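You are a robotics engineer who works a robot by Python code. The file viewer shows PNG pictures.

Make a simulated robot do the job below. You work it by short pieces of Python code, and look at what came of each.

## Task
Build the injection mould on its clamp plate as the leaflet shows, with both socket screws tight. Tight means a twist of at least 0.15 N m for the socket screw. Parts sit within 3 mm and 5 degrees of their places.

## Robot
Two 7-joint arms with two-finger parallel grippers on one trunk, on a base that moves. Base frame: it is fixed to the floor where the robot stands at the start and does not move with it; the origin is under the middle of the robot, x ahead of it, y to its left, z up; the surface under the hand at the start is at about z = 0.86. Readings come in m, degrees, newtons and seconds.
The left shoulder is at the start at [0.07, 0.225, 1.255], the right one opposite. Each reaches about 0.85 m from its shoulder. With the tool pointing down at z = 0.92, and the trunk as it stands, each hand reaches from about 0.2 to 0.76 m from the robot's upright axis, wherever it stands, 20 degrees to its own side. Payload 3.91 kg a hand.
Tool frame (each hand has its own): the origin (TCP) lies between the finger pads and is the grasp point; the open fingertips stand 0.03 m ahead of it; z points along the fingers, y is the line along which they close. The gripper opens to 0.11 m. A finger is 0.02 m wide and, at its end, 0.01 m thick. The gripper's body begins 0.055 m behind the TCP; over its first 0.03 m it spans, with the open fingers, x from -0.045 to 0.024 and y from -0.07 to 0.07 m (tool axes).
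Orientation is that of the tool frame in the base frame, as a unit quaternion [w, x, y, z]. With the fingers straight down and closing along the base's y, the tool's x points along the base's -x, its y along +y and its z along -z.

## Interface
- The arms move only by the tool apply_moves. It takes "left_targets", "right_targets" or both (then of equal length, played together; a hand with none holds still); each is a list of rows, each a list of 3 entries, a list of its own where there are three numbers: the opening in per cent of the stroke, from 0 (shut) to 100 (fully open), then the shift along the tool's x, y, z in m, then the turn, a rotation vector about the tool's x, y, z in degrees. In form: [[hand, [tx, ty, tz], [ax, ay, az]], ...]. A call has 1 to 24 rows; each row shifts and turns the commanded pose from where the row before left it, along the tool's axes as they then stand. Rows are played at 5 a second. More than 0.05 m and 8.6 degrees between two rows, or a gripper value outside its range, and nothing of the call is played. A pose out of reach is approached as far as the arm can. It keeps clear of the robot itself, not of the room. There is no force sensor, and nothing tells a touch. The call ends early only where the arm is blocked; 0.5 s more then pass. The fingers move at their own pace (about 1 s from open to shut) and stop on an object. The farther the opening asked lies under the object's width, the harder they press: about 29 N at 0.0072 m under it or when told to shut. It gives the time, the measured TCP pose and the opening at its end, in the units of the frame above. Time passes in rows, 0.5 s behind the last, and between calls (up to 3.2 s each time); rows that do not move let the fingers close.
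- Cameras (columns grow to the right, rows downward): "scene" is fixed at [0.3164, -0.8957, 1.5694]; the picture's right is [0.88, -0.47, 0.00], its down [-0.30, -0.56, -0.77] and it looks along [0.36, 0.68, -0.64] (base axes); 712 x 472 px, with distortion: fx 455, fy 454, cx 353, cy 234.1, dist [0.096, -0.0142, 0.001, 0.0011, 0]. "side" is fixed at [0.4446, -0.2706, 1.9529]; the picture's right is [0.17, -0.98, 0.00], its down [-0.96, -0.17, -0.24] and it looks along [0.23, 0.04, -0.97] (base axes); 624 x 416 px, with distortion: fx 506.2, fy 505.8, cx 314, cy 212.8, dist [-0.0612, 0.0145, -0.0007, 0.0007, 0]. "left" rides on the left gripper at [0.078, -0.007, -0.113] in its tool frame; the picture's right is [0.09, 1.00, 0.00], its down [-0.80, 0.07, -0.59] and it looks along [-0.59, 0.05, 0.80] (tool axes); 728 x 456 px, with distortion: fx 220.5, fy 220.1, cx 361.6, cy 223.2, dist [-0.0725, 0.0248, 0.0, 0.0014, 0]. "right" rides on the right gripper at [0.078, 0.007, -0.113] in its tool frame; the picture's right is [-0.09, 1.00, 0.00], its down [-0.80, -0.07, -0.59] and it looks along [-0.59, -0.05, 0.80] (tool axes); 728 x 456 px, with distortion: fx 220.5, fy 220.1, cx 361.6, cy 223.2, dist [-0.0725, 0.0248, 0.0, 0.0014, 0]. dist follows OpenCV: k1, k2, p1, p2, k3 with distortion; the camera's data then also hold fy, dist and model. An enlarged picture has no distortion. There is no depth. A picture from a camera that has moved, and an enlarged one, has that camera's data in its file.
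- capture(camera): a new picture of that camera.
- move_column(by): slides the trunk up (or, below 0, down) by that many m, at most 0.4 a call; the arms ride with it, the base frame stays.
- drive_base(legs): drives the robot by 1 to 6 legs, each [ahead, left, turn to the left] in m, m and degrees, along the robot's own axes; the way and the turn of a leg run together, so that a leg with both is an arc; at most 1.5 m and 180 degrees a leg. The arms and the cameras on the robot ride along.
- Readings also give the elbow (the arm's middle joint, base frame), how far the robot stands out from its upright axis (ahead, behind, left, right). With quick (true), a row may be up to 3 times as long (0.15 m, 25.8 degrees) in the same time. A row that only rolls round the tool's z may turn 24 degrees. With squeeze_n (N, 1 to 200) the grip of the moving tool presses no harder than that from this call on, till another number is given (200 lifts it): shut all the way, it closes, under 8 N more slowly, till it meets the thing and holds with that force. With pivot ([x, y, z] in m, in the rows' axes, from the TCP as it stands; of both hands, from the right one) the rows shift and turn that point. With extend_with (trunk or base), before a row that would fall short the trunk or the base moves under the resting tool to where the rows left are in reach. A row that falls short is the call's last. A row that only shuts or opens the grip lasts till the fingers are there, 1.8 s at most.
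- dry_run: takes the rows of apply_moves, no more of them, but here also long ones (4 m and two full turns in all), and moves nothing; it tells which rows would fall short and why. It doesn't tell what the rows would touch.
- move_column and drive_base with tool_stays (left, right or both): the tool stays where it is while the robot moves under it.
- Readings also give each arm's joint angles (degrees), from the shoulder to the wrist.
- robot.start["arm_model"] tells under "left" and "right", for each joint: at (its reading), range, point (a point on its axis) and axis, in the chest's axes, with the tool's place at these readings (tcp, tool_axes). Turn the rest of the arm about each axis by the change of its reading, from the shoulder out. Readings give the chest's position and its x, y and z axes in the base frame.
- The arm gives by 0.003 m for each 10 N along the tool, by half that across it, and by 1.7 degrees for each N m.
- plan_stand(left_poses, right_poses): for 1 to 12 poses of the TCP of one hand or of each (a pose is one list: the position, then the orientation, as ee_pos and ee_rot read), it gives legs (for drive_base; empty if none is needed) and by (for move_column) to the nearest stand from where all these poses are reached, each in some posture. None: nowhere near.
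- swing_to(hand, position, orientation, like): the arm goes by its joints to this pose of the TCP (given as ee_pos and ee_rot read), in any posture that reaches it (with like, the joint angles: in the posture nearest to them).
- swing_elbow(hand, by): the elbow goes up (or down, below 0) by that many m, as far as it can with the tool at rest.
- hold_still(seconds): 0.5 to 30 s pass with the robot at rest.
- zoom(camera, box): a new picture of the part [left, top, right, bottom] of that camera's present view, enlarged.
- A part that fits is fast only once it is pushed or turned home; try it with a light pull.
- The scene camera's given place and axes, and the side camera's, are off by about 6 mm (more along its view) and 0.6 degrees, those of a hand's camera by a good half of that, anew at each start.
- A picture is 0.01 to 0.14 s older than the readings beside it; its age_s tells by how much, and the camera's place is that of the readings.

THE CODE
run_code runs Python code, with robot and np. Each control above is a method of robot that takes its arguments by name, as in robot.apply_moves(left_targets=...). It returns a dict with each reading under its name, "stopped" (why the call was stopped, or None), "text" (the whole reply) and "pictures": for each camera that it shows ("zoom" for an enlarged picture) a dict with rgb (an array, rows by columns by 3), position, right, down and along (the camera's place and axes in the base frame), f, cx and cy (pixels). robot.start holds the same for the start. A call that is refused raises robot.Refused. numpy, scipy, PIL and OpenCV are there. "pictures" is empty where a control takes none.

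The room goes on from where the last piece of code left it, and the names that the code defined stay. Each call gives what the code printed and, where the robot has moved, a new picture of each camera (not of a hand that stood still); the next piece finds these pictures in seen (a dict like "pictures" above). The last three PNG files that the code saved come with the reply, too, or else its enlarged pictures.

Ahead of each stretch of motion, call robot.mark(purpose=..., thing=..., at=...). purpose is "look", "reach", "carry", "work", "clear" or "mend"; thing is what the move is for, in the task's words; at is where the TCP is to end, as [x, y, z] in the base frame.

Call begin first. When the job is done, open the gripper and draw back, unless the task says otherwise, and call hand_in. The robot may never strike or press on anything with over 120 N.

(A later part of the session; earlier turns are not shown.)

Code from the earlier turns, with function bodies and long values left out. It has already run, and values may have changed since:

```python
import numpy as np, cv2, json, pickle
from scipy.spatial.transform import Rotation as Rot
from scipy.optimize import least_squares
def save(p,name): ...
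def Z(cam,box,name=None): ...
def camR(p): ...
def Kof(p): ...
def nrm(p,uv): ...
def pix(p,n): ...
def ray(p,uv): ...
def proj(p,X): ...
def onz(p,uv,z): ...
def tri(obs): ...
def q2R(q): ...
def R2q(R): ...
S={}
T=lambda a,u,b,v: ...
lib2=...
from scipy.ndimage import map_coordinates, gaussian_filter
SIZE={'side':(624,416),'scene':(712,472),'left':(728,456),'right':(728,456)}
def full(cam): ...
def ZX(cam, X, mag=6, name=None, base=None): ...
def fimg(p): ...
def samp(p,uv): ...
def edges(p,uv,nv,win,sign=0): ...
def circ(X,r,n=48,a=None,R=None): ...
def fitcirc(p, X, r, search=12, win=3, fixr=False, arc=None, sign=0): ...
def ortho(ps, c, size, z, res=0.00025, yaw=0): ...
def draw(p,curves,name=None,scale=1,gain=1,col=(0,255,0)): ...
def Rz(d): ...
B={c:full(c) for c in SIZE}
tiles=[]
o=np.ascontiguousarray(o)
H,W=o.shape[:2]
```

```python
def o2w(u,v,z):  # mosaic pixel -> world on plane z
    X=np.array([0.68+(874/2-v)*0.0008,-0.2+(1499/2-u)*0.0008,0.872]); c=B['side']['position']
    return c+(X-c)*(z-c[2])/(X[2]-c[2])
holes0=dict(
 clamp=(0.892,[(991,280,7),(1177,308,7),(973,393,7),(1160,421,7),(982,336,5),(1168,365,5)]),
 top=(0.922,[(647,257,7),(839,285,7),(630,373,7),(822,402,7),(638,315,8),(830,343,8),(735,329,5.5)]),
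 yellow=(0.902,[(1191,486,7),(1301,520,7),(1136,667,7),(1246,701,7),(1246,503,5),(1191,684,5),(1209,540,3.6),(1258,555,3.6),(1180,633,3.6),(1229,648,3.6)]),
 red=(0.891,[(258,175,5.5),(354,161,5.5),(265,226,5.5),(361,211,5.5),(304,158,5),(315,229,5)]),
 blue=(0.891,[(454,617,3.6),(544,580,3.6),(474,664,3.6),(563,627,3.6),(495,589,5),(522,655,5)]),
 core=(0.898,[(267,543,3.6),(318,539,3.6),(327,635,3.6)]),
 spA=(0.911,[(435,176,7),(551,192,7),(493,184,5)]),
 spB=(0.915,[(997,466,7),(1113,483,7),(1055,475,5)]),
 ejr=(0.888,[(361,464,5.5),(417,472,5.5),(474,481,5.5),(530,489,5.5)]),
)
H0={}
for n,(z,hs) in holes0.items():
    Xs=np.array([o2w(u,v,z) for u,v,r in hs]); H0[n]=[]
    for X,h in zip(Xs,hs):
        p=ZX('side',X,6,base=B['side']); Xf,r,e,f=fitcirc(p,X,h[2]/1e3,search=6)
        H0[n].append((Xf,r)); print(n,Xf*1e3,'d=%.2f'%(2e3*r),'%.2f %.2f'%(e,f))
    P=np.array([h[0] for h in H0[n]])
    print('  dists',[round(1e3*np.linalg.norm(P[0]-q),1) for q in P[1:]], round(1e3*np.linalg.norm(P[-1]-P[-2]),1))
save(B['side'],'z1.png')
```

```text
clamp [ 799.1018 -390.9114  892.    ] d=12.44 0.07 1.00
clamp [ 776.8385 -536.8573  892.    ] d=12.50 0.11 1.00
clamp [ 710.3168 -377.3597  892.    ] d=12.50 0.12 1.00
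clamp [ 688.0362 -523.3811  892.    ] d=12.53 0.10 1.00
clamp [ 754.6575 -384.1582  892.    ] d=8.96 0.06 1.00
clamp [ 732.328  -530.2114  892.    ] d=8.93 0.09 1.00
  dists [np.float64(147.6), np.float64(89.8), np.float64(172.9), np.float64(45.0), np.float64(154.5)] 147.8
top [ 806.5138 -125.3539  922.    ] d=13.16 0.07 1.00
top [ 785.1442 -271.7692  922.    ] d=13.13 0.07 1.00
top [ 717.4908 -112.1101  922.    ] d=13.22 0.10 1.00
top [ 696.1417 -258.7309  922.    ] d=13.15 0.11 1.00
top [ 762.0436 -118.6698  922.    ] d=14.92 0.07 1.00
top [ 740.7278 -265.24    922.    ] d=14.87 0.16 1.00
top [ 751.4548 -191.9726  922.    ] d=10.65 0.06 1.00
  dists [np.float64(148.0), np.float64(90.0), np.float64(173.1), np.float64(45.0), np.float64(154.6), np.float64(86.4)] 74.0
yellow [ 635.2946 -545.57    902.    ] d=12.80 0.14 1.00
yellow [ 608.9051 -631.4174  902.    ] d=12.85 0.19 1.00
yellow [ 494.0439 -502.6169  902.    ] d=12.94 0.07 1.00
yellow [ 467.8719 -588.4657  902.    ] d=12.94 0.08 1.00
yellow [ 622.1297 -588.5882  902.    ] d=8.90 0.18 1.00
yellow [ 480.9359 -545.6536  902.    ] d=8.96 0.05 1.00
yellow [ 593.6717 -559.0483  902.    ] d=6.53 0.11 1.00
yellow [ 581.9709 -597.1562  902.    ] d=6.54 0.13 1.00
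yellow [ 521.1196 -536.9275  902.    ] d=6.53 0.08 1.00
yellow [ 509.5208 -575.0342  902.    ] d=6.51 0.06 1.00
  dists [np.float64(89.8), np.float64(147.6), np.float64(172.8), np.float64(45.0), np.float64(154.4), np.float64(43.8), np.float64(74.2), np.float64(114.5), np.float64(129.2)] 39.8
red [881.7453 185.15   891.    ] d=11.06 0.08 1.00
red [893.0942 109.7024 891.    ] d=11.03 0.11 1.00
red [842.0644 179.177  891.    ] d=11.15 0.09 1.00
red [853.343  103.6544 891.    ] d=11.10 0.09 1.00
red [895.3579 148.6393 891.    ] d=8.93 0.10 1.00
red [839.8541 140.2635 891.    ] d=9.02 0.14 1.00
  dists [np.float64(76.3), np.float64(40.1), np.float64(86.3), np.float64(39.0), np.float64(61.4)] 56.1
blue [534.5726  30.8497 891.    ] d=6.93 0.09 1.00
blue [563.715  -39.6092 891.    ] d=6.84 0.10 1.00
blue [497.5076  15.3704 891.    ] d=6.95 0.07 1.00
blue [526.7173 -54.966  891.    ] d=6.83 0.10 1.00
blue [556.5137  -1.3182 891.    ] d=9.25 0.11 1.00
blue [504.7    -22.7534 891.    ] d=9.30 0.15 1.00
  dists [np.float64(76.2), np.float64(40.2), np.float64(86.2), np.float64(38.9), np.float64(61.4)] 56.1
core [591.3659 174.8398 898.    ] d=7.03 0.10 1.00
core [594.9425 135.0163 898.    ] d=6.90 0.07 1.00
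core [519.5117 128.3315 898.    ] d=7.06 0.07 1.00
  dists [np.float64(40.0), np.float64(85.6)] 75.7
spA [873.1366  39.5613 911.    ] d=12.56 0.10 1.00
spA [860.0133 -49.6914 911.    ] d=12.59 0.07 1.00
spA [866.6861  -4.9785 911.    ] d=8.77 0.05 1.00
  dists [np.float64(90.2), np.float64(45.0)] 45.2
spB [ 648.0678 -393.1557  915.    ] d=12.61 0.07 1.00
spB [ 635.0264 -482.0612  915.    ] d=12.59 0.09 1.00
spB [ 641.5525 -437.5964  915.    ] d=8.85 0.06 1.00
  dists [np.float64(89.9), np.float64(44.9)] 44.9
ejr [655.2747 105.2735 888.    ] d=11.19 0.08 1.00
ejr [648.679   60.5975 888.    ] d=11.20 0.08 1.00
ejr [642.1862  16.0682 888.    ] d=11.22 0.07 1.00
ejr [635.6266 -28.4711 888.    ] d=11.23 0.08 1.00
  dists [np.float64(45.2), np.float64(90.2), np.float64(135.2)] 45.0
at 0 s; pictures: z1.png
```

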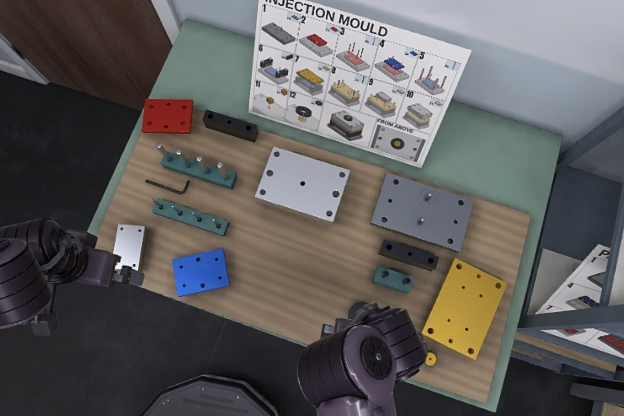

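```python
lib3 = r'''
def quad(a,b,r,z=0): return [(-a,b,z,r),(a,b,z,r),(-a,-b,z,r),(a,-b,z,r)]
# part frames: x along the long side (to the right, seen from the robot), y to the far side, origin mid top face; mm
MODEL=dict(
 clamp=quad(74,45,6.3)+[(-74,0,0,4.5),(74,0,0,4.5)],
 top=quad(74,45,6.6)+[(-74,0,0,7.5),(74,0,0,7.5),(0,0,0,5.35)],
 yellow=quad(74,45,6.5)+[(-74,0,0,4.5),(74,0,0,4.5)]+quad(38,20,3.3),
 red=quad(38,20,5.55)+[(0,28,0,4.5),(0,-28,0,4.5)],
 blue=quad(38,20,3.45)+[(0,28,0,4.65),(0,-28,0,4.65)],
 core=quad(38,20,3.5),
 spA=[(-45,0,0,6.3),(45,0,0,6.3),(0,0,0,4.4)],
 spB=[(-45,0,0,6.3),(45,0,0,6.3),(0,0,0,4.4)],
 ejr=[(x,0,0,5.6) for x in (-67.5,-22.5,22.5,67.5)],
)
def mdl(n): return np.array(MODEL[n.split('#')[0]],float)/1e3
def W(n,loc,pose=None):
    q=POSE[n] if pose is None else pose
    return np.asarray(loc,float)@Rz(q[3]).T+q[:3]
def cor(p,d=None,e=None):
    # picture with the calibrated camera place
    d=CAL[p['cam']] if d is None else d
    R=camR(p); pos=np.array(p['position'])
    pos=pos+R@d[:3]; R=R@Rot.from_rotvec(d[3:]).as_matrix()
    if e is None and p.get('key') in ERR: e=ERR[p['key']]
    if e is not None: pos=pos+e[:3]; R=Rot.from_rotvec(e[3:]).as_matrix()@R
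    q=dict(p); q.update(position=pos,right=R[:,0],down=R[:,1],along=R[:,2]); return q
def meta(p): return {k:v for k,v in p.items() if k not in('rgb','f32')}
def zoomat(cam,X,mag,base):
    u,v=proj(cor(base),X).mean(0); Wd,H=SIZE[cam]; w,h=Wd/mag,H/mag
    if not(0<u<Wd and 0<v<H): return None
    l=min(max(u-w/2,0),Wd-w); t=min(max(v-h/2,0),H-h)
    p=Z(cam,[l,t,min(l+w,Wd),min(t+h,H)]); p['key']=base.get('key'); fimg(p); return p
def observe(cam,names,key=None,search=8,mag=6,add=True,skip=(),verbose=True,minf=0.8,show=None):
    base=full(cam); base['key']=key; out=[]; pics=[]
    for n in names:
        for i,h in enumerate(mdl(n)):
            if (n,i) in skip: continue
            X=W(n,h[:3]); cb=cor(base)
            if (X-cb['position'])@cb['along']<0.02: continue
            p=None
            for q in pics:
                uv=proj(cor(q),circ(X,h[3],8)); hh,ww=q['rgb'].shape[:2]; m=search+6
                if uv.min()>m and uv[:,0].max()<ww-m and uv[:,1].max()<hh-m: p=q;break
            if p is None:
                p=zoomat(cam,X,mag,base)
                if p is None: continue
                pics.append(p)
            pc=cor(p); Xf,r,e,f=fitcirc(pc,X,h[3],search=search)
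            ok=f>=minf and abs(r/h[3]-1)<0.07 and e<0.35
            if verbose and (ok or verbose>1): print(cam,n,i,'off',np.round((Xf-X)[:2]*1e3,2),'d %.2f'%(2e3*r),'%.2f %.2f'%(e,f),'' if ok else 'X')
            if ok: out.append(dict(p=meta(p),part=n,i=i,uv=proj(pc,Xf)[0]))
    if add: OBS.extend(out)
    return out
def BA(free=None,cams=('side','scene','left','right'),verbose=True,obs=None):
    obs=OBS if obs is None else obs
    parts=sorted({o['part'] for o in obs}); keys=sorted({o['p']['key'] for o in obs if o['p'].get('key')})
    x0=np.r_[np.concatenate([CAL[c] for c in cams]+[np.zeros(0)]),np.concatenate([ERR.get(k,np.zeros(6)) for k in keys]+[np.zeros(0)]),np.concatenate([np.r_[POSE[n][:3],np.radians(POSE[n][3])] for n in parts])]
    sig={'side':[.004,.004,.006,.007,.007,.007],'scene':[.004,.004,.006,.007,.007,.007],'left':[.002,.002,.003,.004,.004,.004],'right':[.002,.002,.003,.004,.004,.004]}
    N=len(obs); nc=len(cams)
    ci=np.array([cams.index(o['p']['cam']) if o['p']['cam'] in cams else -1 for o in obs]); ki=np.array([keys.index(o['p']['key']) if o['p'].get('key') else -1 for o in obs]); pi=np.array([parts.index(o['part']) for o in obs])
    R0=np.array([camR(o['p']) for o in obs]); P0=np.array([o['p']['position'] for o in obs]); L=np.array([mdl(o['part'])[o['i'],:3] for o in obs])
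    nn=np.array([nrm(o['p'],o['uv'])[0] for o in obs]); ff=np.array([o['p']['f'] for o in obs]); D0=np.array([CAL[o['p']['cam']] for o in obs])
    def rp(x):
        C=np.vstack([x[:6*nc].reshape(-1,6),np.zeros((1,6))]); E=np.vstack([x[6*nc:6*nc+6*len(keys)].reshape(-1,6),np.zeros((1,6))]); Q=x[6*nc+6*len(keys):].reshape(-1,4)
        d=np.where(ci[:,None]>=0,C[ci],D0); e=E[ki]; q=Q[pi]
        pos=P0+np.einsum('nij,nj->ni',R0,d[:,:3])+e[:,:3]; R=Rot.from_rotvec(e[:,3:]).as_matrix()@R0@Rot.from_rotvec(d[:,3:]).as_matrix()
        c,s=np.cos(q[:,3]),np.sin(q[:,3]); X=q[:,:3]+np.c_[c*L[:,0]-s*L[:,1],s*L[:,0]+c*L[:,1],L[:,2]]
        Y=np.einsum('nji,nj->ni',R,X-pos); return (Y[:,:2]/Y[:,2:]-nn)*ff[:,None],C[:-1],E[:-1],Q
    def res(x):
        r,C,E,Q=rp(x); r=r.ravel()/0.4; r=np.sign(r)*np.sqrt(4*np.log1p(r*r/4))
        return np.r_[r,(C/np.array([sig[c] for c in cams]).reshape(-1,6)).ravel(),(E/np.array(ESIG)).ravel(),(Q[:,2]-np.array([ZP.get(n,(POSE[n][2],1))[0] for n in parts]))/np.array([ZP.get(n,(0,0.05))[1] for n in parts])]
    def res0(x):
        r=res(x); r[:2*N]=rp(x)[0].ravel()/1.0; return r
    x0=least_squares(res0,x0,x_scale=1e-3,method='lm',max_nfev=20*len(x0)).x
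    s=least_squares(res,x0,x_scale=1e-3,method='lm',max_nfev=30*len(x0)); r,C,E,Q=rp(s.x)
    sd=np.sqrt(np.diag(np.linalg.pinv(s.jac.T@s.jac)))
    for j,c in enumerate(cams):
        CAL[c]=C[j].copy()
        if verbose: print(c,np.round(C[j,:3]*1e3,2),np.round(np.degrees(C[j,3:]),2),'sd',np.round(sd[6*j:6*j+3]*1e3,1),np.round(np.degrees(sd[6*j+3:6*j+6]),2))
    for j,k in enumerate(keys):
        ERR[k]=E[j].copy()
        if verbose: print(' ',k,np.round(E[j,:3]*1e3,2),np.round(np.degrees(E[j,3:]),2))
    for j,n in enumerate(parts):
        POSE[n]=np.r_[Q[j,:3],np.degrees(Q[j,3])]
        if verbose: print(' ',n,np.round(Q[j,:3]*1e3,1),round(POSE[n][3],2),'sd',np.round(sd[6*nc+6*len(keys)+4*j:][:3]*1e3,1))
    e=np.linalg.norm(r,axis=1)
    if verbose: print('rms px',np.sqrt((e**2).mean()).round(2),'n',N,'worst',[(obs[i]['p']['cam'],obs[i]['p'].get('key'),obs[i]['part'],obs[i]['i'],round(float(e[i]),1)) for i in np.argsort(-e)[:4]])
    return e
'''
open('lib3.py','w').write(lib3); exec(lib3)
CAL={c:np.zeros(6) for c in SIZE}; ERR={}; OBS=[]; ZP={}; ESIG=[.0004,.0004,.0004,.002,.002,.002]
POSE={}
order=dict(yellow=[0,2,1,3,4,5,6,8,7,9],core=[0,1,3])
def fitpose(L,X):
    L=L[:,:2];Y=X[:,:2];a=L-L.mean(0);b=Y-Y.mean(0)
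    th=np.degrees(np.arctan2((a[:,0]*b[:,1]-a[:,1]*b[:,0]).sum(),(a*b).sum())); t=Y.mean(0)-(Rz(th)[:2,:2]@L.mean(0))
    return np.r_[t,X[:,2].mean(),th],np.abs(L@Rz(th)[:2,:2].T+t-Y).max()
for n in H0:
    X=np.array([h[0] for h in H0[n]]); L=mdl(n)[:,:3]
    if n=='yellow': L=np.array([(-74,-45,0),(-74,45,0),(74,-45,0),(74,45,0)])/1e3; X=X[:4]
    if n=='core': L=np.array([(-38,-20,0),(-38,20,0),(38,20,0)])/1e3
    POSE[n],e=fitpose(L,X); print(n,POSE[n],e)
o=observe('side',list(POSE),verbose=0); print(len(o))
o=observe('scene',['clamp','yellow','top','red','spA','spB'],search=24,verbose=1)
save(B['side'],'z1.png')
```

```text
clamp [  0.7435  -0.4571   0.892  -98.6751] 0.0002300258575168579
top [  0.7514  -0.192    0.922  -98.3094] 0.00014148187671721157
yellow [  0.5515  -0.567    0.902  163.0483] 0.0002881009886981367
red [  0.8676   0.1444   0.891  -81.4513] 0.0002258721508422573
blue [  0.5306  -0.0121   0.891  -67.4784] 0.00015828148690365945
core [   0.5554    0.1516    0.898  -174.883 ] 0.0001805222080264457
spA [  0.8666  -0.005    0.911  -98.3646] 0.00013389253485350527
spB [  0.6415  -0.4376   0.915  -98.3451] 7.479087967710019e-05
ejr [  0.6454   0.0384   0.888  -98.3513] 0.00012226546959565043
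48
scene clamp 0 off [-5.31  0.12] d 12.17 0.14 1.00 
scene clamp 2 off [-4.24  0.51] d 12.19 0.14 1.00 
scene clamp 3 off [-4.25  2.01] d 12.31 0.14 1.00 
scene clamp 4 off [-4.75  0.36] d 8.69 0.13 1.00 
scene clamp 5 off [-4.76  1.84] d 8.74 0.15 1.00 
scene yellow 0 off [-4.58  2.03] d 12.70 0.14 1.00 
scene yellow 1 off [-2.88  2.33] d 12.81 0.12 1.00 
scene yellow 2 off [-4.71  0.88] d 12.69 0.13 1.00 
scene yellow 3 off [-2.89  1.26] d 12.78 0.10 1.00 
scene yellow 4 off [-4.61  1.46] d 8.77 0.09 1.00 
scene yellow 5 off [-2.87  1.83] d 8.85 0.07 1.00 
scene yellow 6 off [-4.16  1.79] d 6.42 0.09 1.00 
scene yellow 7 off [-3.24  1.94] d 6.36 0.06 1.00 
scene yellow 8 off [-4.19  1.3 ] d 6.39 0.09 1.00 
scene yellow 9 off [-3.31  1.43] d 6.44 0.06 1.00 
scene top 0 off [-4.33 -0.7 ] d 12.75 0.19 1.00 
scene top 1 off [-4.33  0.72] d 12.78 0.13 1.00 
scene top 2 off [-3.39 -0.02] d 12.79 0.14 1.00 
scene top 3 off [-3.52  1.31] d 12.93 0.14 1.00 
scene top 4 off [-3.86 -0.34] d 14.57 0.19 1.00 
scene top 5 off [-3.94  0.98] d 14.66 0.16 0.97 
scene top 6 off [-3.92  0.25] d 10.40 0.16 1.00 
scene red 2 off [-2.89 -0.04] d 10.44 0.14 1.00 
scene red 3 off [-3.11  0.17] d 10.34 0.13 1.00 
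scene spA 0 off [-3.73 -0.05] d 12.20 0.09 1.00 
scene spA 1 off [-3.68  0.61] d 12.23 0.11 1.00 
scene spA 2 off [-3.7   0.32] d 8.48 0.07 1.00 
scene spB 0 off [-3.72  1.31] d 12.32 0.10 1.00 
scene spB 1 off [-3.8   2.21] d 12.34 0.09 1.00 
scene spB 2 off [-3.78  1.73] d 8.59 0.07 1.00
at 0 s; pictures: z1.png
```

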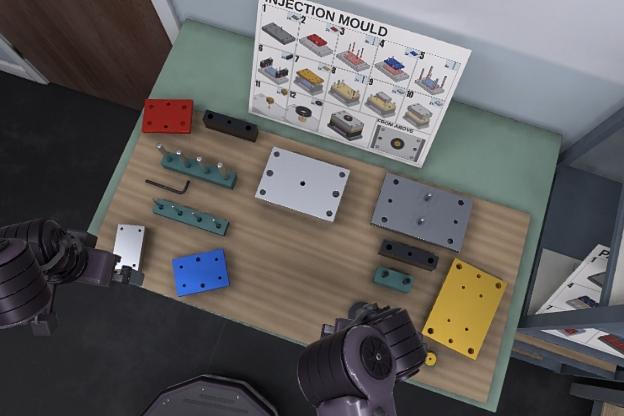

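```python
BA()
o=observe('right',['clamp','yellow','top','spB','blue','core'],key='r0',search=24,verbose=1)
o=observe('left',['clamp','yellow','top','spB','blue','core'],key='l0',search=24,verbose=1)
o=observe('scene',['blue','core','red'],search=6,verbose=1)
e=BA()
save(B['side'],'z1.png')
```

```text
side [-3.13  0.35  0.84] [0.14 0.11 0.13] sd [3.1 3.2 3.8] [0.09 0.09 0.24]
scene [ 2.13  1.13 -4.66] [ 0.18  0.13 -0.15] sd [3.2 3.1 3.8] [0.05 0.2  0.17]
left [0. 0. 0.] [0. 0. 0.] sd [2. 2. 3.] [0.23 0.23 0.23]
right [0. 0. 0.] [0. 0. 0.] sd [2. 2. 3.] [0.23 0.23 0.23]
  blue [533.1 -10.8 892.9] -67.57 sd [4.1 3.3 4. ]
  clamp [ 745.6 -456.1  890.5] -98.83 sd [3.2 3.6 3.6]
  core [558.9 154.4 894.3] -174.97 sd [4.5 3.4 4.3]
  ejr [648.3  39.9 887.5] -98.5 sd [4.2 3.4 4. ]
  red [869.3 144.  894.5] -81.57 sd [4.5 3.9 3.7]
  spA [868.3  -4.7 913.7] -98.48 sd [4.1 3.9 3.7]
  spB [ 643.2 -436.1  913.9] -98.55 sd [3.2 3.4 3.6]
  top [ 753.4 -190.7  922.4] -98.47 sd [3.6 3.6 3.7]
  yellow [ 553.1 -566.   898.8] 162.85 sd [3.1 3.3 3.6]
rms px 0.13 n 78 worst [('side', None, 'top', 6, 0.3), ('side', None, 'top', 5, 0.3), ('scene', None, 'red', 2, 0.3), ('side', None, 'spA', 1, 0.2)]
right clamp 0 off [ 8.59 -5.63] d 12.06 0.19 1.00 
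right clamp 1 off [ 9.49 -7.81] d 12.20 0.21 1.00 
right clamp 2 off [ 7.73 -5.86] d 12.20 0.17 1.00 
right clamp 3 off [ 8.51 -8.06] d 12.22 0.17 1.00 
right clamp 4 off [ 8.22 -5.71] d 8.61 0.13 1.00 
right clamp 5 off [ 9.02 -7.92] d 8.61 0.18 1.00 
right yellow 0 off [  8.3  -10.24] d 12.81 0.20 1.00 
right yellow 1 off [  5.98 -10.11] d 12.99 0.18 1.00 
right yellow 3 off [ 5.89 -8.52] d 12.87 0.22 1.00 
right yellow 5 off [ 5.91 -9.26] d 8.86 0.18 1.00 
right yellow 6 off [ 7.73 -9.81] d 6.33 0.14 1.00 
right yellow 7 off [ 6.47 -9.62] d 6.34 0.13 1.00 
right yellow 9 off [ 6.37 -8.9 ] d 6.41 0.10 1.00 
right top 3 off [ 7.05 -4.31] d 13.01 0.13 1.00 
right top 5 off [ 7.49 -4.25] d 14.77 0.16 1.00 
right top 6 off [ 7.02 -3.6 ] d 10.37 0.11 1.00 
right spB 0 off [ 7.41 -6.18] d 12.42 0.09 1.00 
right spB 1 off [ 7.91 -7.6 ] d 12.46 0.10 1.00 
right spB 2 off [ 7.67 -6.83] d 8.60 0.09 1.00 
right blue 0 off [ 3.31 -3.3 ] d 6.45 0.15 0.98 
right blue 2 off [ 3.16 -3.43] d 6.54 0.15 1.00 
right blue 3 off [ 3.73 -3.77] d 6.47 0.10 1.00 
right blue 4 off [ 3.63 -3.44] d 8.76 0.17 0.98 
right blue 5 off [ 3.39 -3.57] d 8.99 0.18 0.91 
right core 1 off [ 2.78 -2.66] d 6.55 0.19 1.00 
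right core 2 off [ 2.94 -2.32] d 6.52 0.20 1.00 
right core 3 off [ 2.58 -2.51] d 6.57 0.21 1.00 
left clamp 0 off [ 5.18 -3.42] d 12.20 0.14 1.00 
left clamp 1 off [ 6.09 -4.56] d 12.22 0.18 1.00 
left clamp 2 off [ 5.07 -3.37] d 12.21 0.20 1.00 
left clamp 3 off [ 5.76 -4.26] d 12.15 0.20 1.00 
left clamp 4 off [ 5.13 -3.38] d 8.65 0.19 1.00 
left clamp 5 off [ 5.96 -4.49] d 8.58 0.23 1.00 
left yellow 2 off [ 5.88 -4.36] d 12.79 0.18 1.00 
left yellow 4 off [ 6.03 -4.88] d 8.81 0.12 1.00 
left yellow 8 off [ 5.87 -4.6 ] d 6.42 0.15 1.00 
left top 3 off [ 4.37 -2.79] d 12.91 0.14 1.00 
left top 5 off [ 4.31 -2.79] d 14.66 0.19 1.00 
left spB 0 off [ 5.05 -3.07] d 12.48 0.14 1.00 
left spB 1 off [ 5.56 -3.75] d 12.49 0.11 1.00 
left spB 2 off [ 5.31 -3.38] d 8.70 0.11 1.00 
left blue 0 off [ 3.86 -3.57] d 6.49 0.12 1.00 
left blue 1 off [ 3.87 -3.18] d 6.50 0.17 1.00 
left blue 2 off [ 4.18 -3.46] d 6.63 0.12 0.98 
left blue 3 off [ 4.18 -3.18] d 6.55 0.13 1.00 
left blue 4 off [ 3.85 -3.37] d 8.81 0.15 1.00 
left blue 5 off [ 4.23 -3.34] d 8.94 0.16 0.92 
left core 1 off [ 3.43 -4.38] d 6.68 0.07 1.00 
left core 2 off [ 2.8 -4.7] d 6.54 0.10 1.00 
left core 3 off [ 3.25 -4.79] d 6.90 0.07 1.00 
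scene blue 5 off [ 0.11 -0.52] d 8.74 0.13 1.00 
scene red 0 off [0.15 0.06] d 10.38 0.17 1.00 
scene red 1 off [ 0.07 -0.02] d 10.38 0.13 1.00 
scene red 2 off [0.15 0.1 ] d 10.45 0.17 1.00 
scene red 3 off [ 0.13 -0.07] d 10.41 0.14 1.00 
scene red 5 off [ 0.08 -0.01] d 8.42 0.23 0.92 
side [-0.01 -2.15  0.23] [0.15 0.11 0.08] sd [1.5 1.7 1.8] [0.06 0.05 0.13]
scene [ 6.87  0.52 -6.29] [ 0.18  0.08 -0.18] sd [2.  1.6 1.7] [0.03 0.1  0.09]
left [-0.69  1.22 -4.29] [0.02 0.17 0.16] sd [1.3 1.4 1.9] [0.11 0.12 0.13]
right [ 1.81 -3.08  2.51] [-0.05  0.08  0.23] sd [1.3 1.3 1.9] [0.11 0.12 0.13]
  l0 [-0.   -0.03  0.09] [ 0.06  0.01 -0.01]
  r0 [-0.07  0.08 -0.11] [ 0.05 -0.02 -0.03]
  blue [536.  -13.6 894. ] -67.53 sd [1.6 1.4 1.7]
  clamp [ 748.8 -458.7  892. ] -98.78 sd [1.6 1.6 1.7]
  core [561.5 151.6 895.8] -174.9 sd [1.8 1.4 1.7]
  ejr [651.1  37.2 888.7] -98.44 sd [1.7 1.5 2.4]
  red [871.8 141.4 896.1] -81.51 sd [1.8 1.8 1.8]
  spA [871.   -7.2 915.3] -98.42 sd [1.6 1.8 1.7]
  spB [ 646.5 -438.8  915.3] -98.48 sd [1.6 1.5 1.7]
  top [ 756.3 -193.3  923.9] -98.42 sd [1.5 1.6 1.7]
  yellow [ 556.5 -568.7  900.2] 162.91 sd [1.7 1.4 1.7]
rms px 0.18 n 134 worst [('left', 'l0', 'core', 3, 0.6), ('left', 'l0', 'core', 1, 0.4), ('left', 'l0', 'blue', 2, 0.4), ('side', None, 'top', 6, 0.4)]
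at 0 s; pictures: z1.png
```

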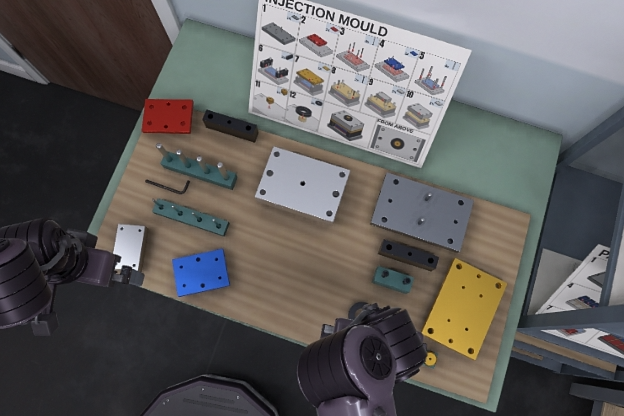

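```python
lib4 = r'''
def seg(a,b,n=14,m=0.08):
    t=np.linspace(m,1-m,n)[:,None]; a=np.asarray(a,float);b=np.asarray(b,float); return a+t*(b-a)
def boxedges(c,R,L,Wd,T,cam,n=14):
    # visible edges of a box; c = middle of the top face
    h=np.array([L/2,Wd/2,T/2]); m=np.asarray(c)-R[:,2]*T/2; o=R.T@(np.asarray(cam)-m); vis=lambda ax,s:s*o[ax]>h[ax]; out=[]
    for ax in range(3):
        a1,a2=[a for a in range(3) if a!=ax]
        for s1 in(-1,1):
            for s2 in(-1,1):
                A=np.zeros(3);A[a1]=s1*h[a1];A[a2]=s2*h[a2];A[ax]=-h[ax];Bb=A.copy();Bb[ax]=h[ax]
                out.append((seg(m+R@A,m+R@Bb,n if ax<2 else 4,0.08 if ax<2 else .25),vis(a1,s1) or vis(a2,s2)))
    return out
def sil(a,b,r,cam,n=12):
    a=np.asarray(a,float);b=np.asarray(b,float); ax=(b-a)/np.linalg.norm(b-a); v=np.asarray(cam)-a; v=v-ax*(v@ax); D=np.linalg.norm(v); v/=D; s=np.cross(ax,v)
    k=r/D; return [seg(a+r*(k*v+g*np.sqrt(1-k*k)*s),b+r*(k*v+g*np.sqrt(1-k*k)*s),n,0) for g in(-1,1)]
def arc(X,r,a0=0,a1=360,n=32,R=None): return circ(X,r,a=np.radians(np.linspace(a0,a1,n,endpoint=(a1-a0<360))),R=R)
def fit(fun,q0,pics,wins=(6,3,2),sig=None,name=None,gain=1.5,ming=3.0,verbose=True,mask=None):
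    # fun(q,p) -> list of polylines (N x 3); q in mm or degrees
    q=np.array(q0,float); q0=q.copy()
    def pn(q,p):
        U=[];N=[]
        for C in fun(q,p):
            uv=proj(p,C); t=np.gradient(uv,axis=0); nv=np.c_[t[:,1],-t[:,0]]; U.append(uv);N.append(nv/np.maximum(np.linalg.norm(nv,axis=1),1e-9)[:,None])
        return np.vstack(U),np.vstack(N)
    for win in wins:
        D=[]
        for p in pics:
            uv,nv=pn(q,p); e,w=edges(p,uv,nv,win); hh,ww=p['rgb'].shape[:2]
            ok=(uv[:,0]>3)&(uv[:,1]>3)&(uv[:,0]<ww-4)&(uv[:,1]<hh-4)&(w>ming)
            if mask is not None: ok&=mask(p,uv)
            D.append((e,nv,ok*np.sqrt(np.clip(w/10,0,1)),ok))
        fs=max(0.4,win/6)
        def raw(q): return [((e-np.vstack([proj(p,C) for C in fun(q,p)]))*nv).sum(1)*w for p,(e,nv,w,ok) in zip(pics,D)]
        def res(q):
            r=np.concatenate(raw(q))/fs; r=np.sign(r)*np.sqrt(np.log1p(r*r))
            return r if sig is None else np.r_[r,(q-q0)/np.array(sig)]
        s=least_squares(res,q,max_nfev=40); q=s.x
    sd=np.sqrt(np.diag(np.linalg.pinv(s.jac.T@s.jac)))
    if verbose: print('fit',np.round(q,2),'sd',np.round(sd,2),'inl',[(int(((np.abs(r)<0.8)&d[3]).sum()),len(r)) for r,d in zip(raw(q),D)])
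    if name: save(sheet([draw(p,fun(q,p),gain=gain) for p in pics]),name)
    return q
def sheet(ims,cols=2):
    ims=[i['rgb'] if isinstance(i,dict) else i for i in ims]
    h=max(i.shape[0] for i in ims); w=max(i.shape[1] for i in ims); cols=min(cols,len(ims)); rows=-(-len(ims)//cols); o=np.zeros((rows*h,cols*w,3),np.uint8)
    for k,i in enumerate(ims): o[k//cols*h:k//cols*h+i.shape[0],k%cols*w:k%cols*w+i.shape[1]]=i
    return o
def look(cam,X,mag=6,key=None):
    b=full(cam); b['key']=key; p=zoomat(cam,X,mag,b); return None if p is None else cor(p)
'''
open('lib4.py','w').write(lib4); exec(lib4)
DIM={}
for n,d0,mag,nm in [('clamp',(200,120,16),4,None),('yellow',(172,120,12),3.3,'z1.png'),('top',(172,120,36),4,'z2.png'),('red',(110,80,10),6,None),('blue',(110,80,8),6,None),('core',(92,56,20),6,None),('spA',(120,26,40),6,None),('spB',(120,26,40),6,None),('ejr',(165,31,13),5,None)]:
    c=POSE[n][:3];R=Rz(POSE[n][3]); pics=[look('side',c,mag),look('scene',c,mag)]
    if n in('blue','core','ejr'): pics.append(look('left',c,6,'l0'))
    if n in('yellow','spB','clamp','top'): pics.append(look('right',c,5,'r0'))
    def fun(q,p):
        v=[b for a,b in boxedges(c,R,*np.array(d0)/1e3,p['position'])]
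        return [a for (a,b),vv in zip(boxedges(c,R,*q/1e3,p['position']),v) if vv]
    print(n,end=' '); DIM[n]=fit(fun,d0,pics,wins=(8,4,2),name=nm if n!='red' else 'z3.png'); print('   bottom z',round(c[2]*1e3-DIM[n][2],1))
```

```text
clamp fit [199.67 120.08  18.59] sd [0.06 0.06 0.09] inl [(61, 96), (63, 96), (72, 78)]
   bottom z 873.4
yellow fit [173.87 119.99  15.88] sd [0.05 0.04 0.1 ] inl [(75, 96), (80, 96), (82, 96)]
   bottom z 884.4
top fit [173.91 119.82  39.7 ] sd [0.06 0.06 0.07] inl [(77, 96), (95, 96), (54, 96)]
   bottom z 884.2
red fit [109.66  79.6   11.77] sd [0.05 0.06 0.06] inl [(93, 96), (85, 96)]
   bottom z 884.3
blue fit [109.57  79.47   9.81] sd [0.04 0.03 0.05] inl [(70, 96), (81, 96), (84, 96)]
   bottom z 884.2
core fit [96.08 58.97 20.99] sd [0.04 0.05 0.12] inl [(74, 96), (58, 96), (78, 96)]
   bottom z 874.8
spA fit [119.92  25.8   44.87] sd [0.05 0.05 0.07] inl [(95, 96), (84, 96)]
   bottom z 870.4
spB fit [119.96  25.9   44.83] sd [0.03 0.04 0.09] inl [(91, 96), (82, 96), (70, 78)]
   bottom z 870.4
ejr fit [166.8   31.93  18.11] sd [0.05 0.04 0.06] inl [(93, 96), (91, 96), (54, 78)]
   bottom z 870.6
at 0 s; pictures: z1.png, z2.png, z3.png
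```

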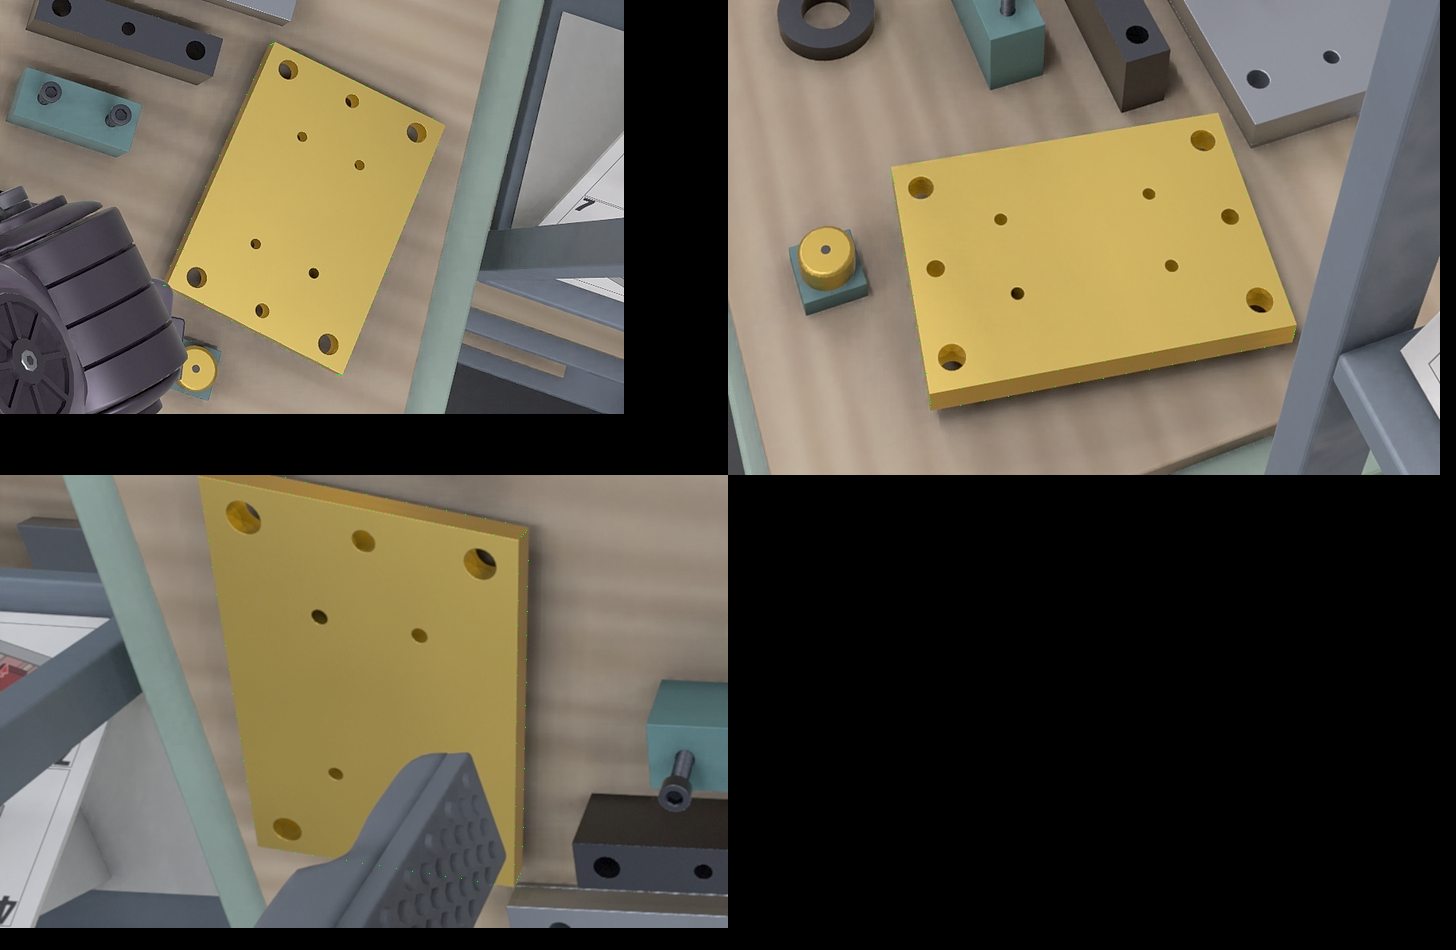

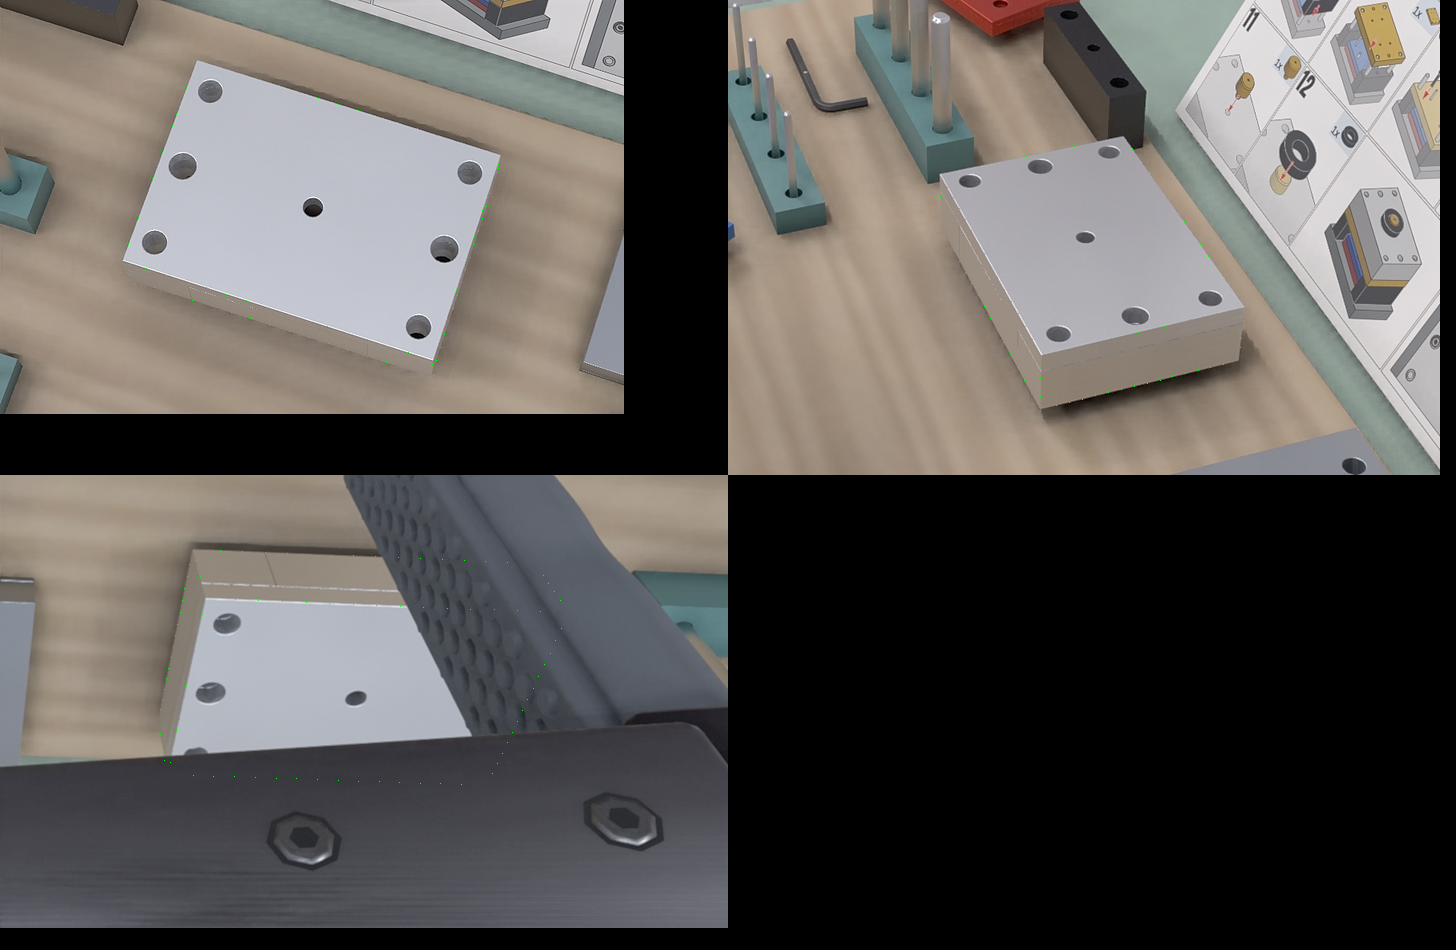

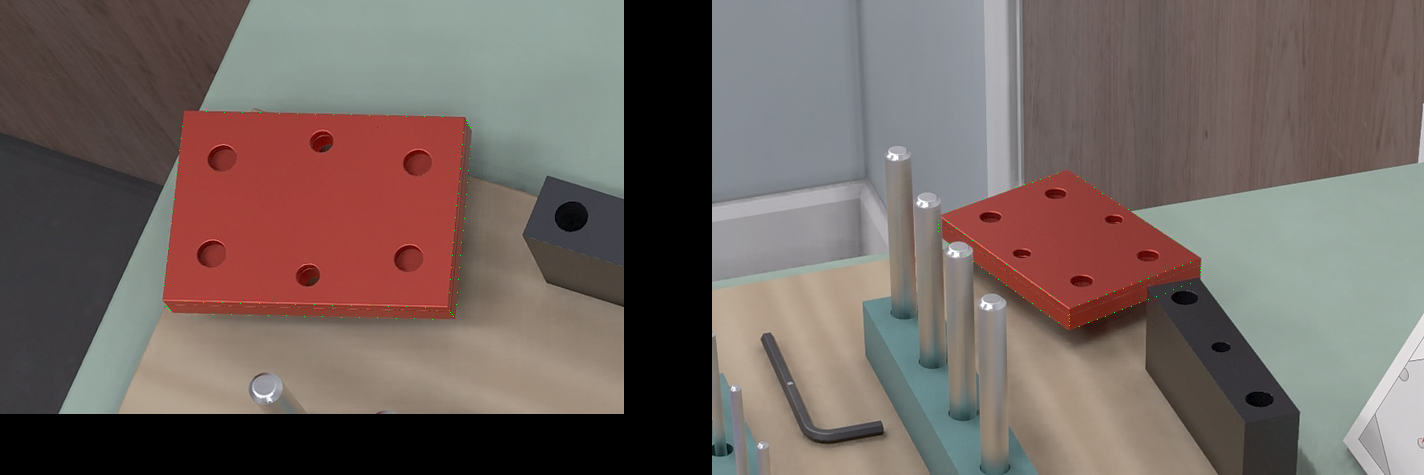

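```python
def TT(*a): 
    X,e=tri([(cor(S[a[i]]),a[i+1]) for i in range(0,len(a),2)]); return X,e
for k in S:
    if S[k]['cam']=='right': S[k]['key']='r0'
    if S[k]['cam']=='left': S[k]['key']='l0'
G={}
for n,a in dict(pinN=('sD',(299,249),'cB',(432,177)),pinF=('sD',(332,137),'cB',(546,146)),
  pil0=('sA',(143,230),'cA',(291,59)),pil1=('sA',(228,257),'cA',(317,98)),pil2=('sA',(312,284),'cA',(342,139)),pil3=('sA',(396,310),'cA',(370,183)),
  ej0=('sB',(96,182),'cA',(114,167)),ej1=('sB',(189,212),'cA',(135,210)),ej2=('sB',(282,243),'cA',(156,255)),ej3=('sB',(376,274),'cA',(179,303)),
  scr0=('sE',(148,127),'cB',(105,150)),scr1=('sE',(211,148),'cB',(142,226)),bush=('sE',(281,378),'cC',(153,302)),ring=('rA',(544,161),'cC',(153,76)),
  prackc=('sA',(463,345),'cA',(411,333)),prackc2=('sA',(442,392),'cA',(353,345)),srackc=('sE',(231,137),'cB',(188,298)),srackc2=('sE',(218,172),'cB',(118,317)),
  keyL=('sB',(64,96),'cA',(183,212)),keyS=('sB',(262,96),'cA',(277,288))).items():
    X,e=TT(*a);G[n]=X;print(n,X*1e3,e*1e3)
save(sheet([look('side',G['scr0']/2+G['scr1']/2,6),look('scene',G['scr0']/2+G['scr1']/2-[0,0,.02],6),look('right',G['scr0']/2+G['scr1']/2,6,'r0'),look('left',G['scr0']/2+G['scr1']/2,6,'l0')]),'z1.png')
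save(sheet([look('side',G['ej1'],6),look('scene',G['ej1']-[0,0,.03],6),look('left',G['ej2']-[0,0,.04],6,'l0'),look('scene',G['bush'],6)]),'z2.png')
```

```text
pinN [ 721.3173 -454.15    926.699 ] [0.0973 0.0973]
pinF [ 776.726  -462.7693  926.7391] [0.097 0.097]
pil0 [767.992  107.8835 983.5355] [0.1094 0.1094]
pil1 [761.4958  62.5634 983.8262] [0.1531 0.1531]
pil2 [754.5346  18.1829 984.035 ] [0.0394 0.0394]
pil3 [748.5817 -25.5547 983.2267] [0.0956 0.0956]
ej0 [661.325  104.1033 948.2861] [0.1052 0.1052]
ej1 [655.0477  59.5476 947.9722] [0.0179 0.0179]
ej2 [648.2285  15.0323 948.0684] [0.0231 0.0231]
ej3 [641.6573 -29.5908 947.9303] [0.1465 0.1465]
scr0 [ 592.8098 -390.1573  947.4999] [0.6128 0.6128]
scr1 [ 586.2077 -434.6027  947.414 ] [0.8501 0.8501]
bush [ 443.5514 -510.656   896.3893] [0.1998 0.1998]
ring [ 506.8858 -362.3924  881.7246] [0.2352 0.2352]
prackc [761.1941 -44.2034 900.4229] [0.1088 0.1088]
prackc2 [732.5584 -37.931  898.8561] [1.5784 1.5784]
srackc [ 599.9612 -452.7363  913.3953] [0.244 0.244]
srackc2 [ 572.2708 -446.5377  911.1951] [2.3074 2.3074]
keyL [717.3139 157.4908 874.7774] [0.511 0.511]
keyS [733.5601  62.7027 873.609 ] [0.1564 0.1564]
at 0 s; pictures: z1.png, z2.png
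```

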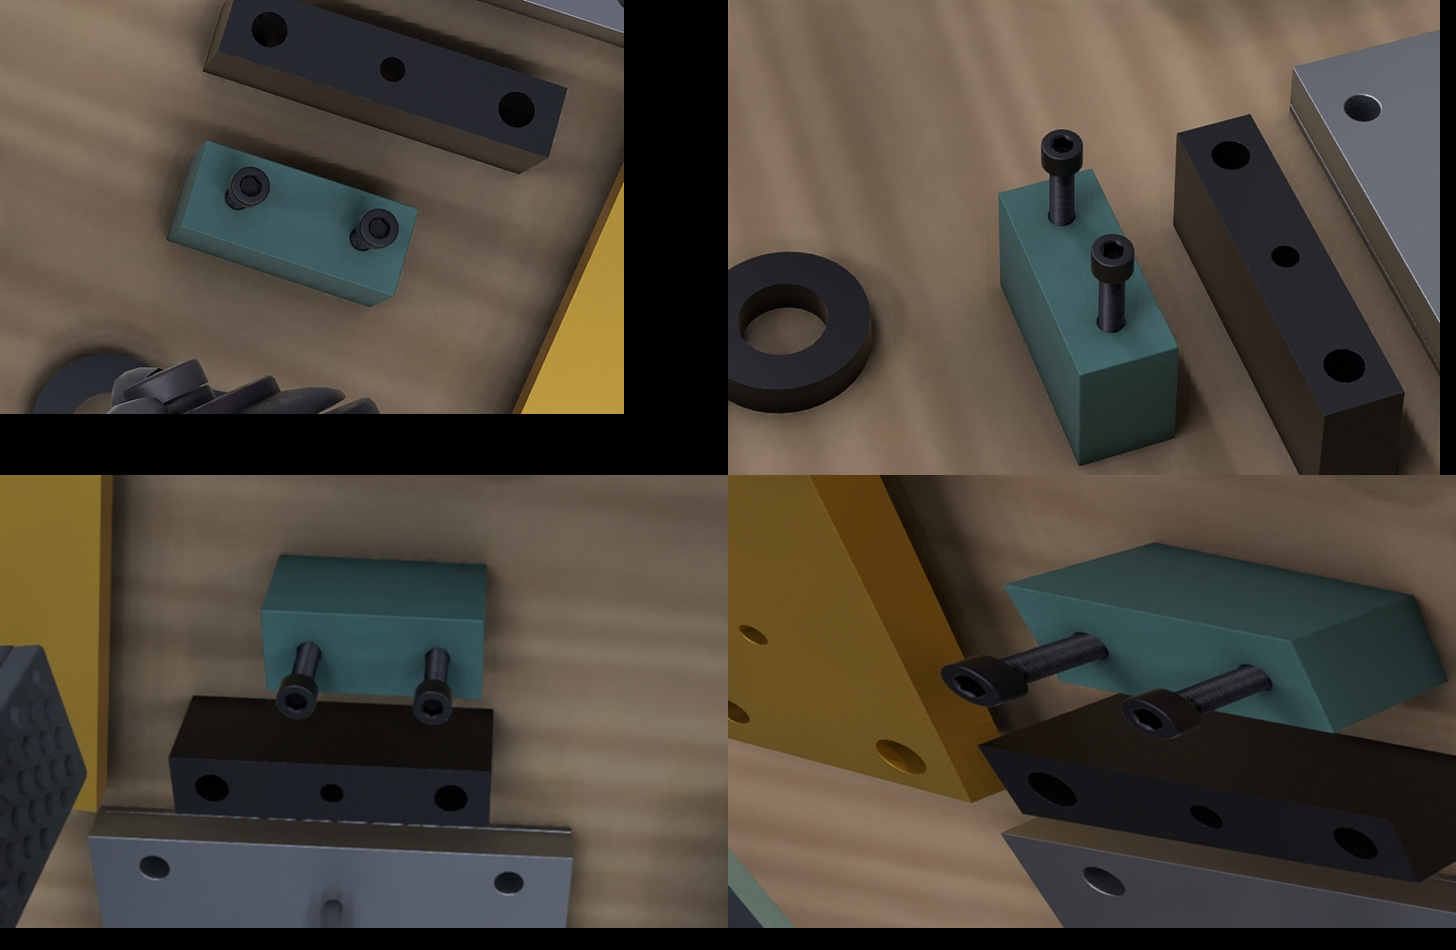

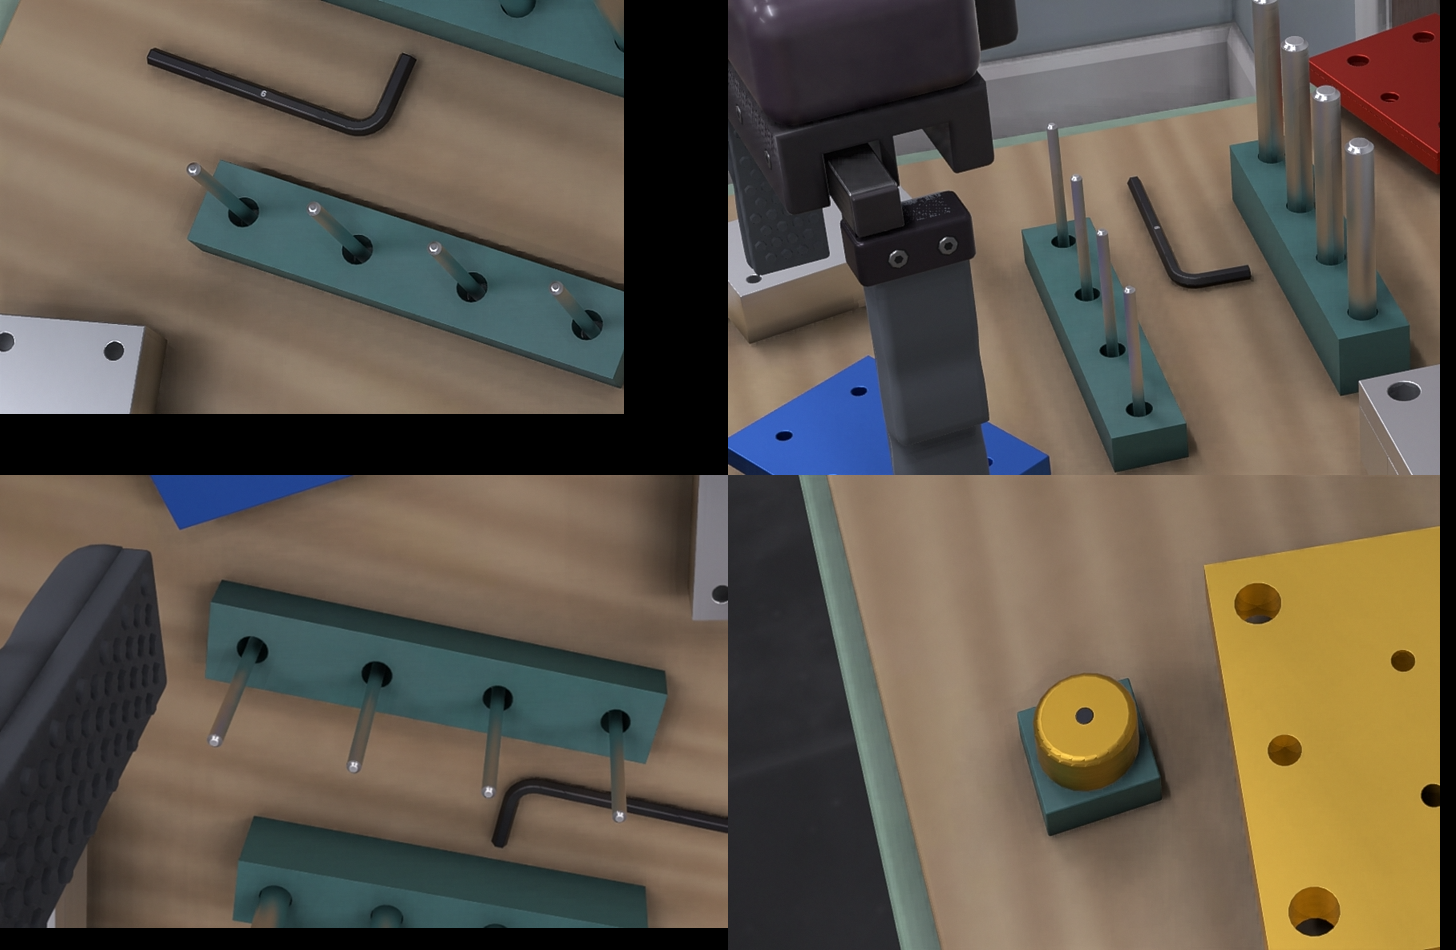

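```python
F={c:full(c) for c in SIZE}; F['left']['key']='l0';F['right']['key']='r0'
def big(p,k=2): return cv2.resize(np.asarray(p['rgb']).astype(np.uint8),None,fx=k,fy=k,interpolation=cv2.INTER_CUBIC)
def gam(a,g=1.6): return (255*(np.asarray(a)/255.)**(1/g)).astype(np.uint8)
save(gam(big(F['side'])),'z1.png');save(gam(big(F['scene'])),'z2.png');save(gam(big(F['right'])),'z3.png')
```

```text
at 0 s; pictures: z1.png, z2.png, z3.png
```

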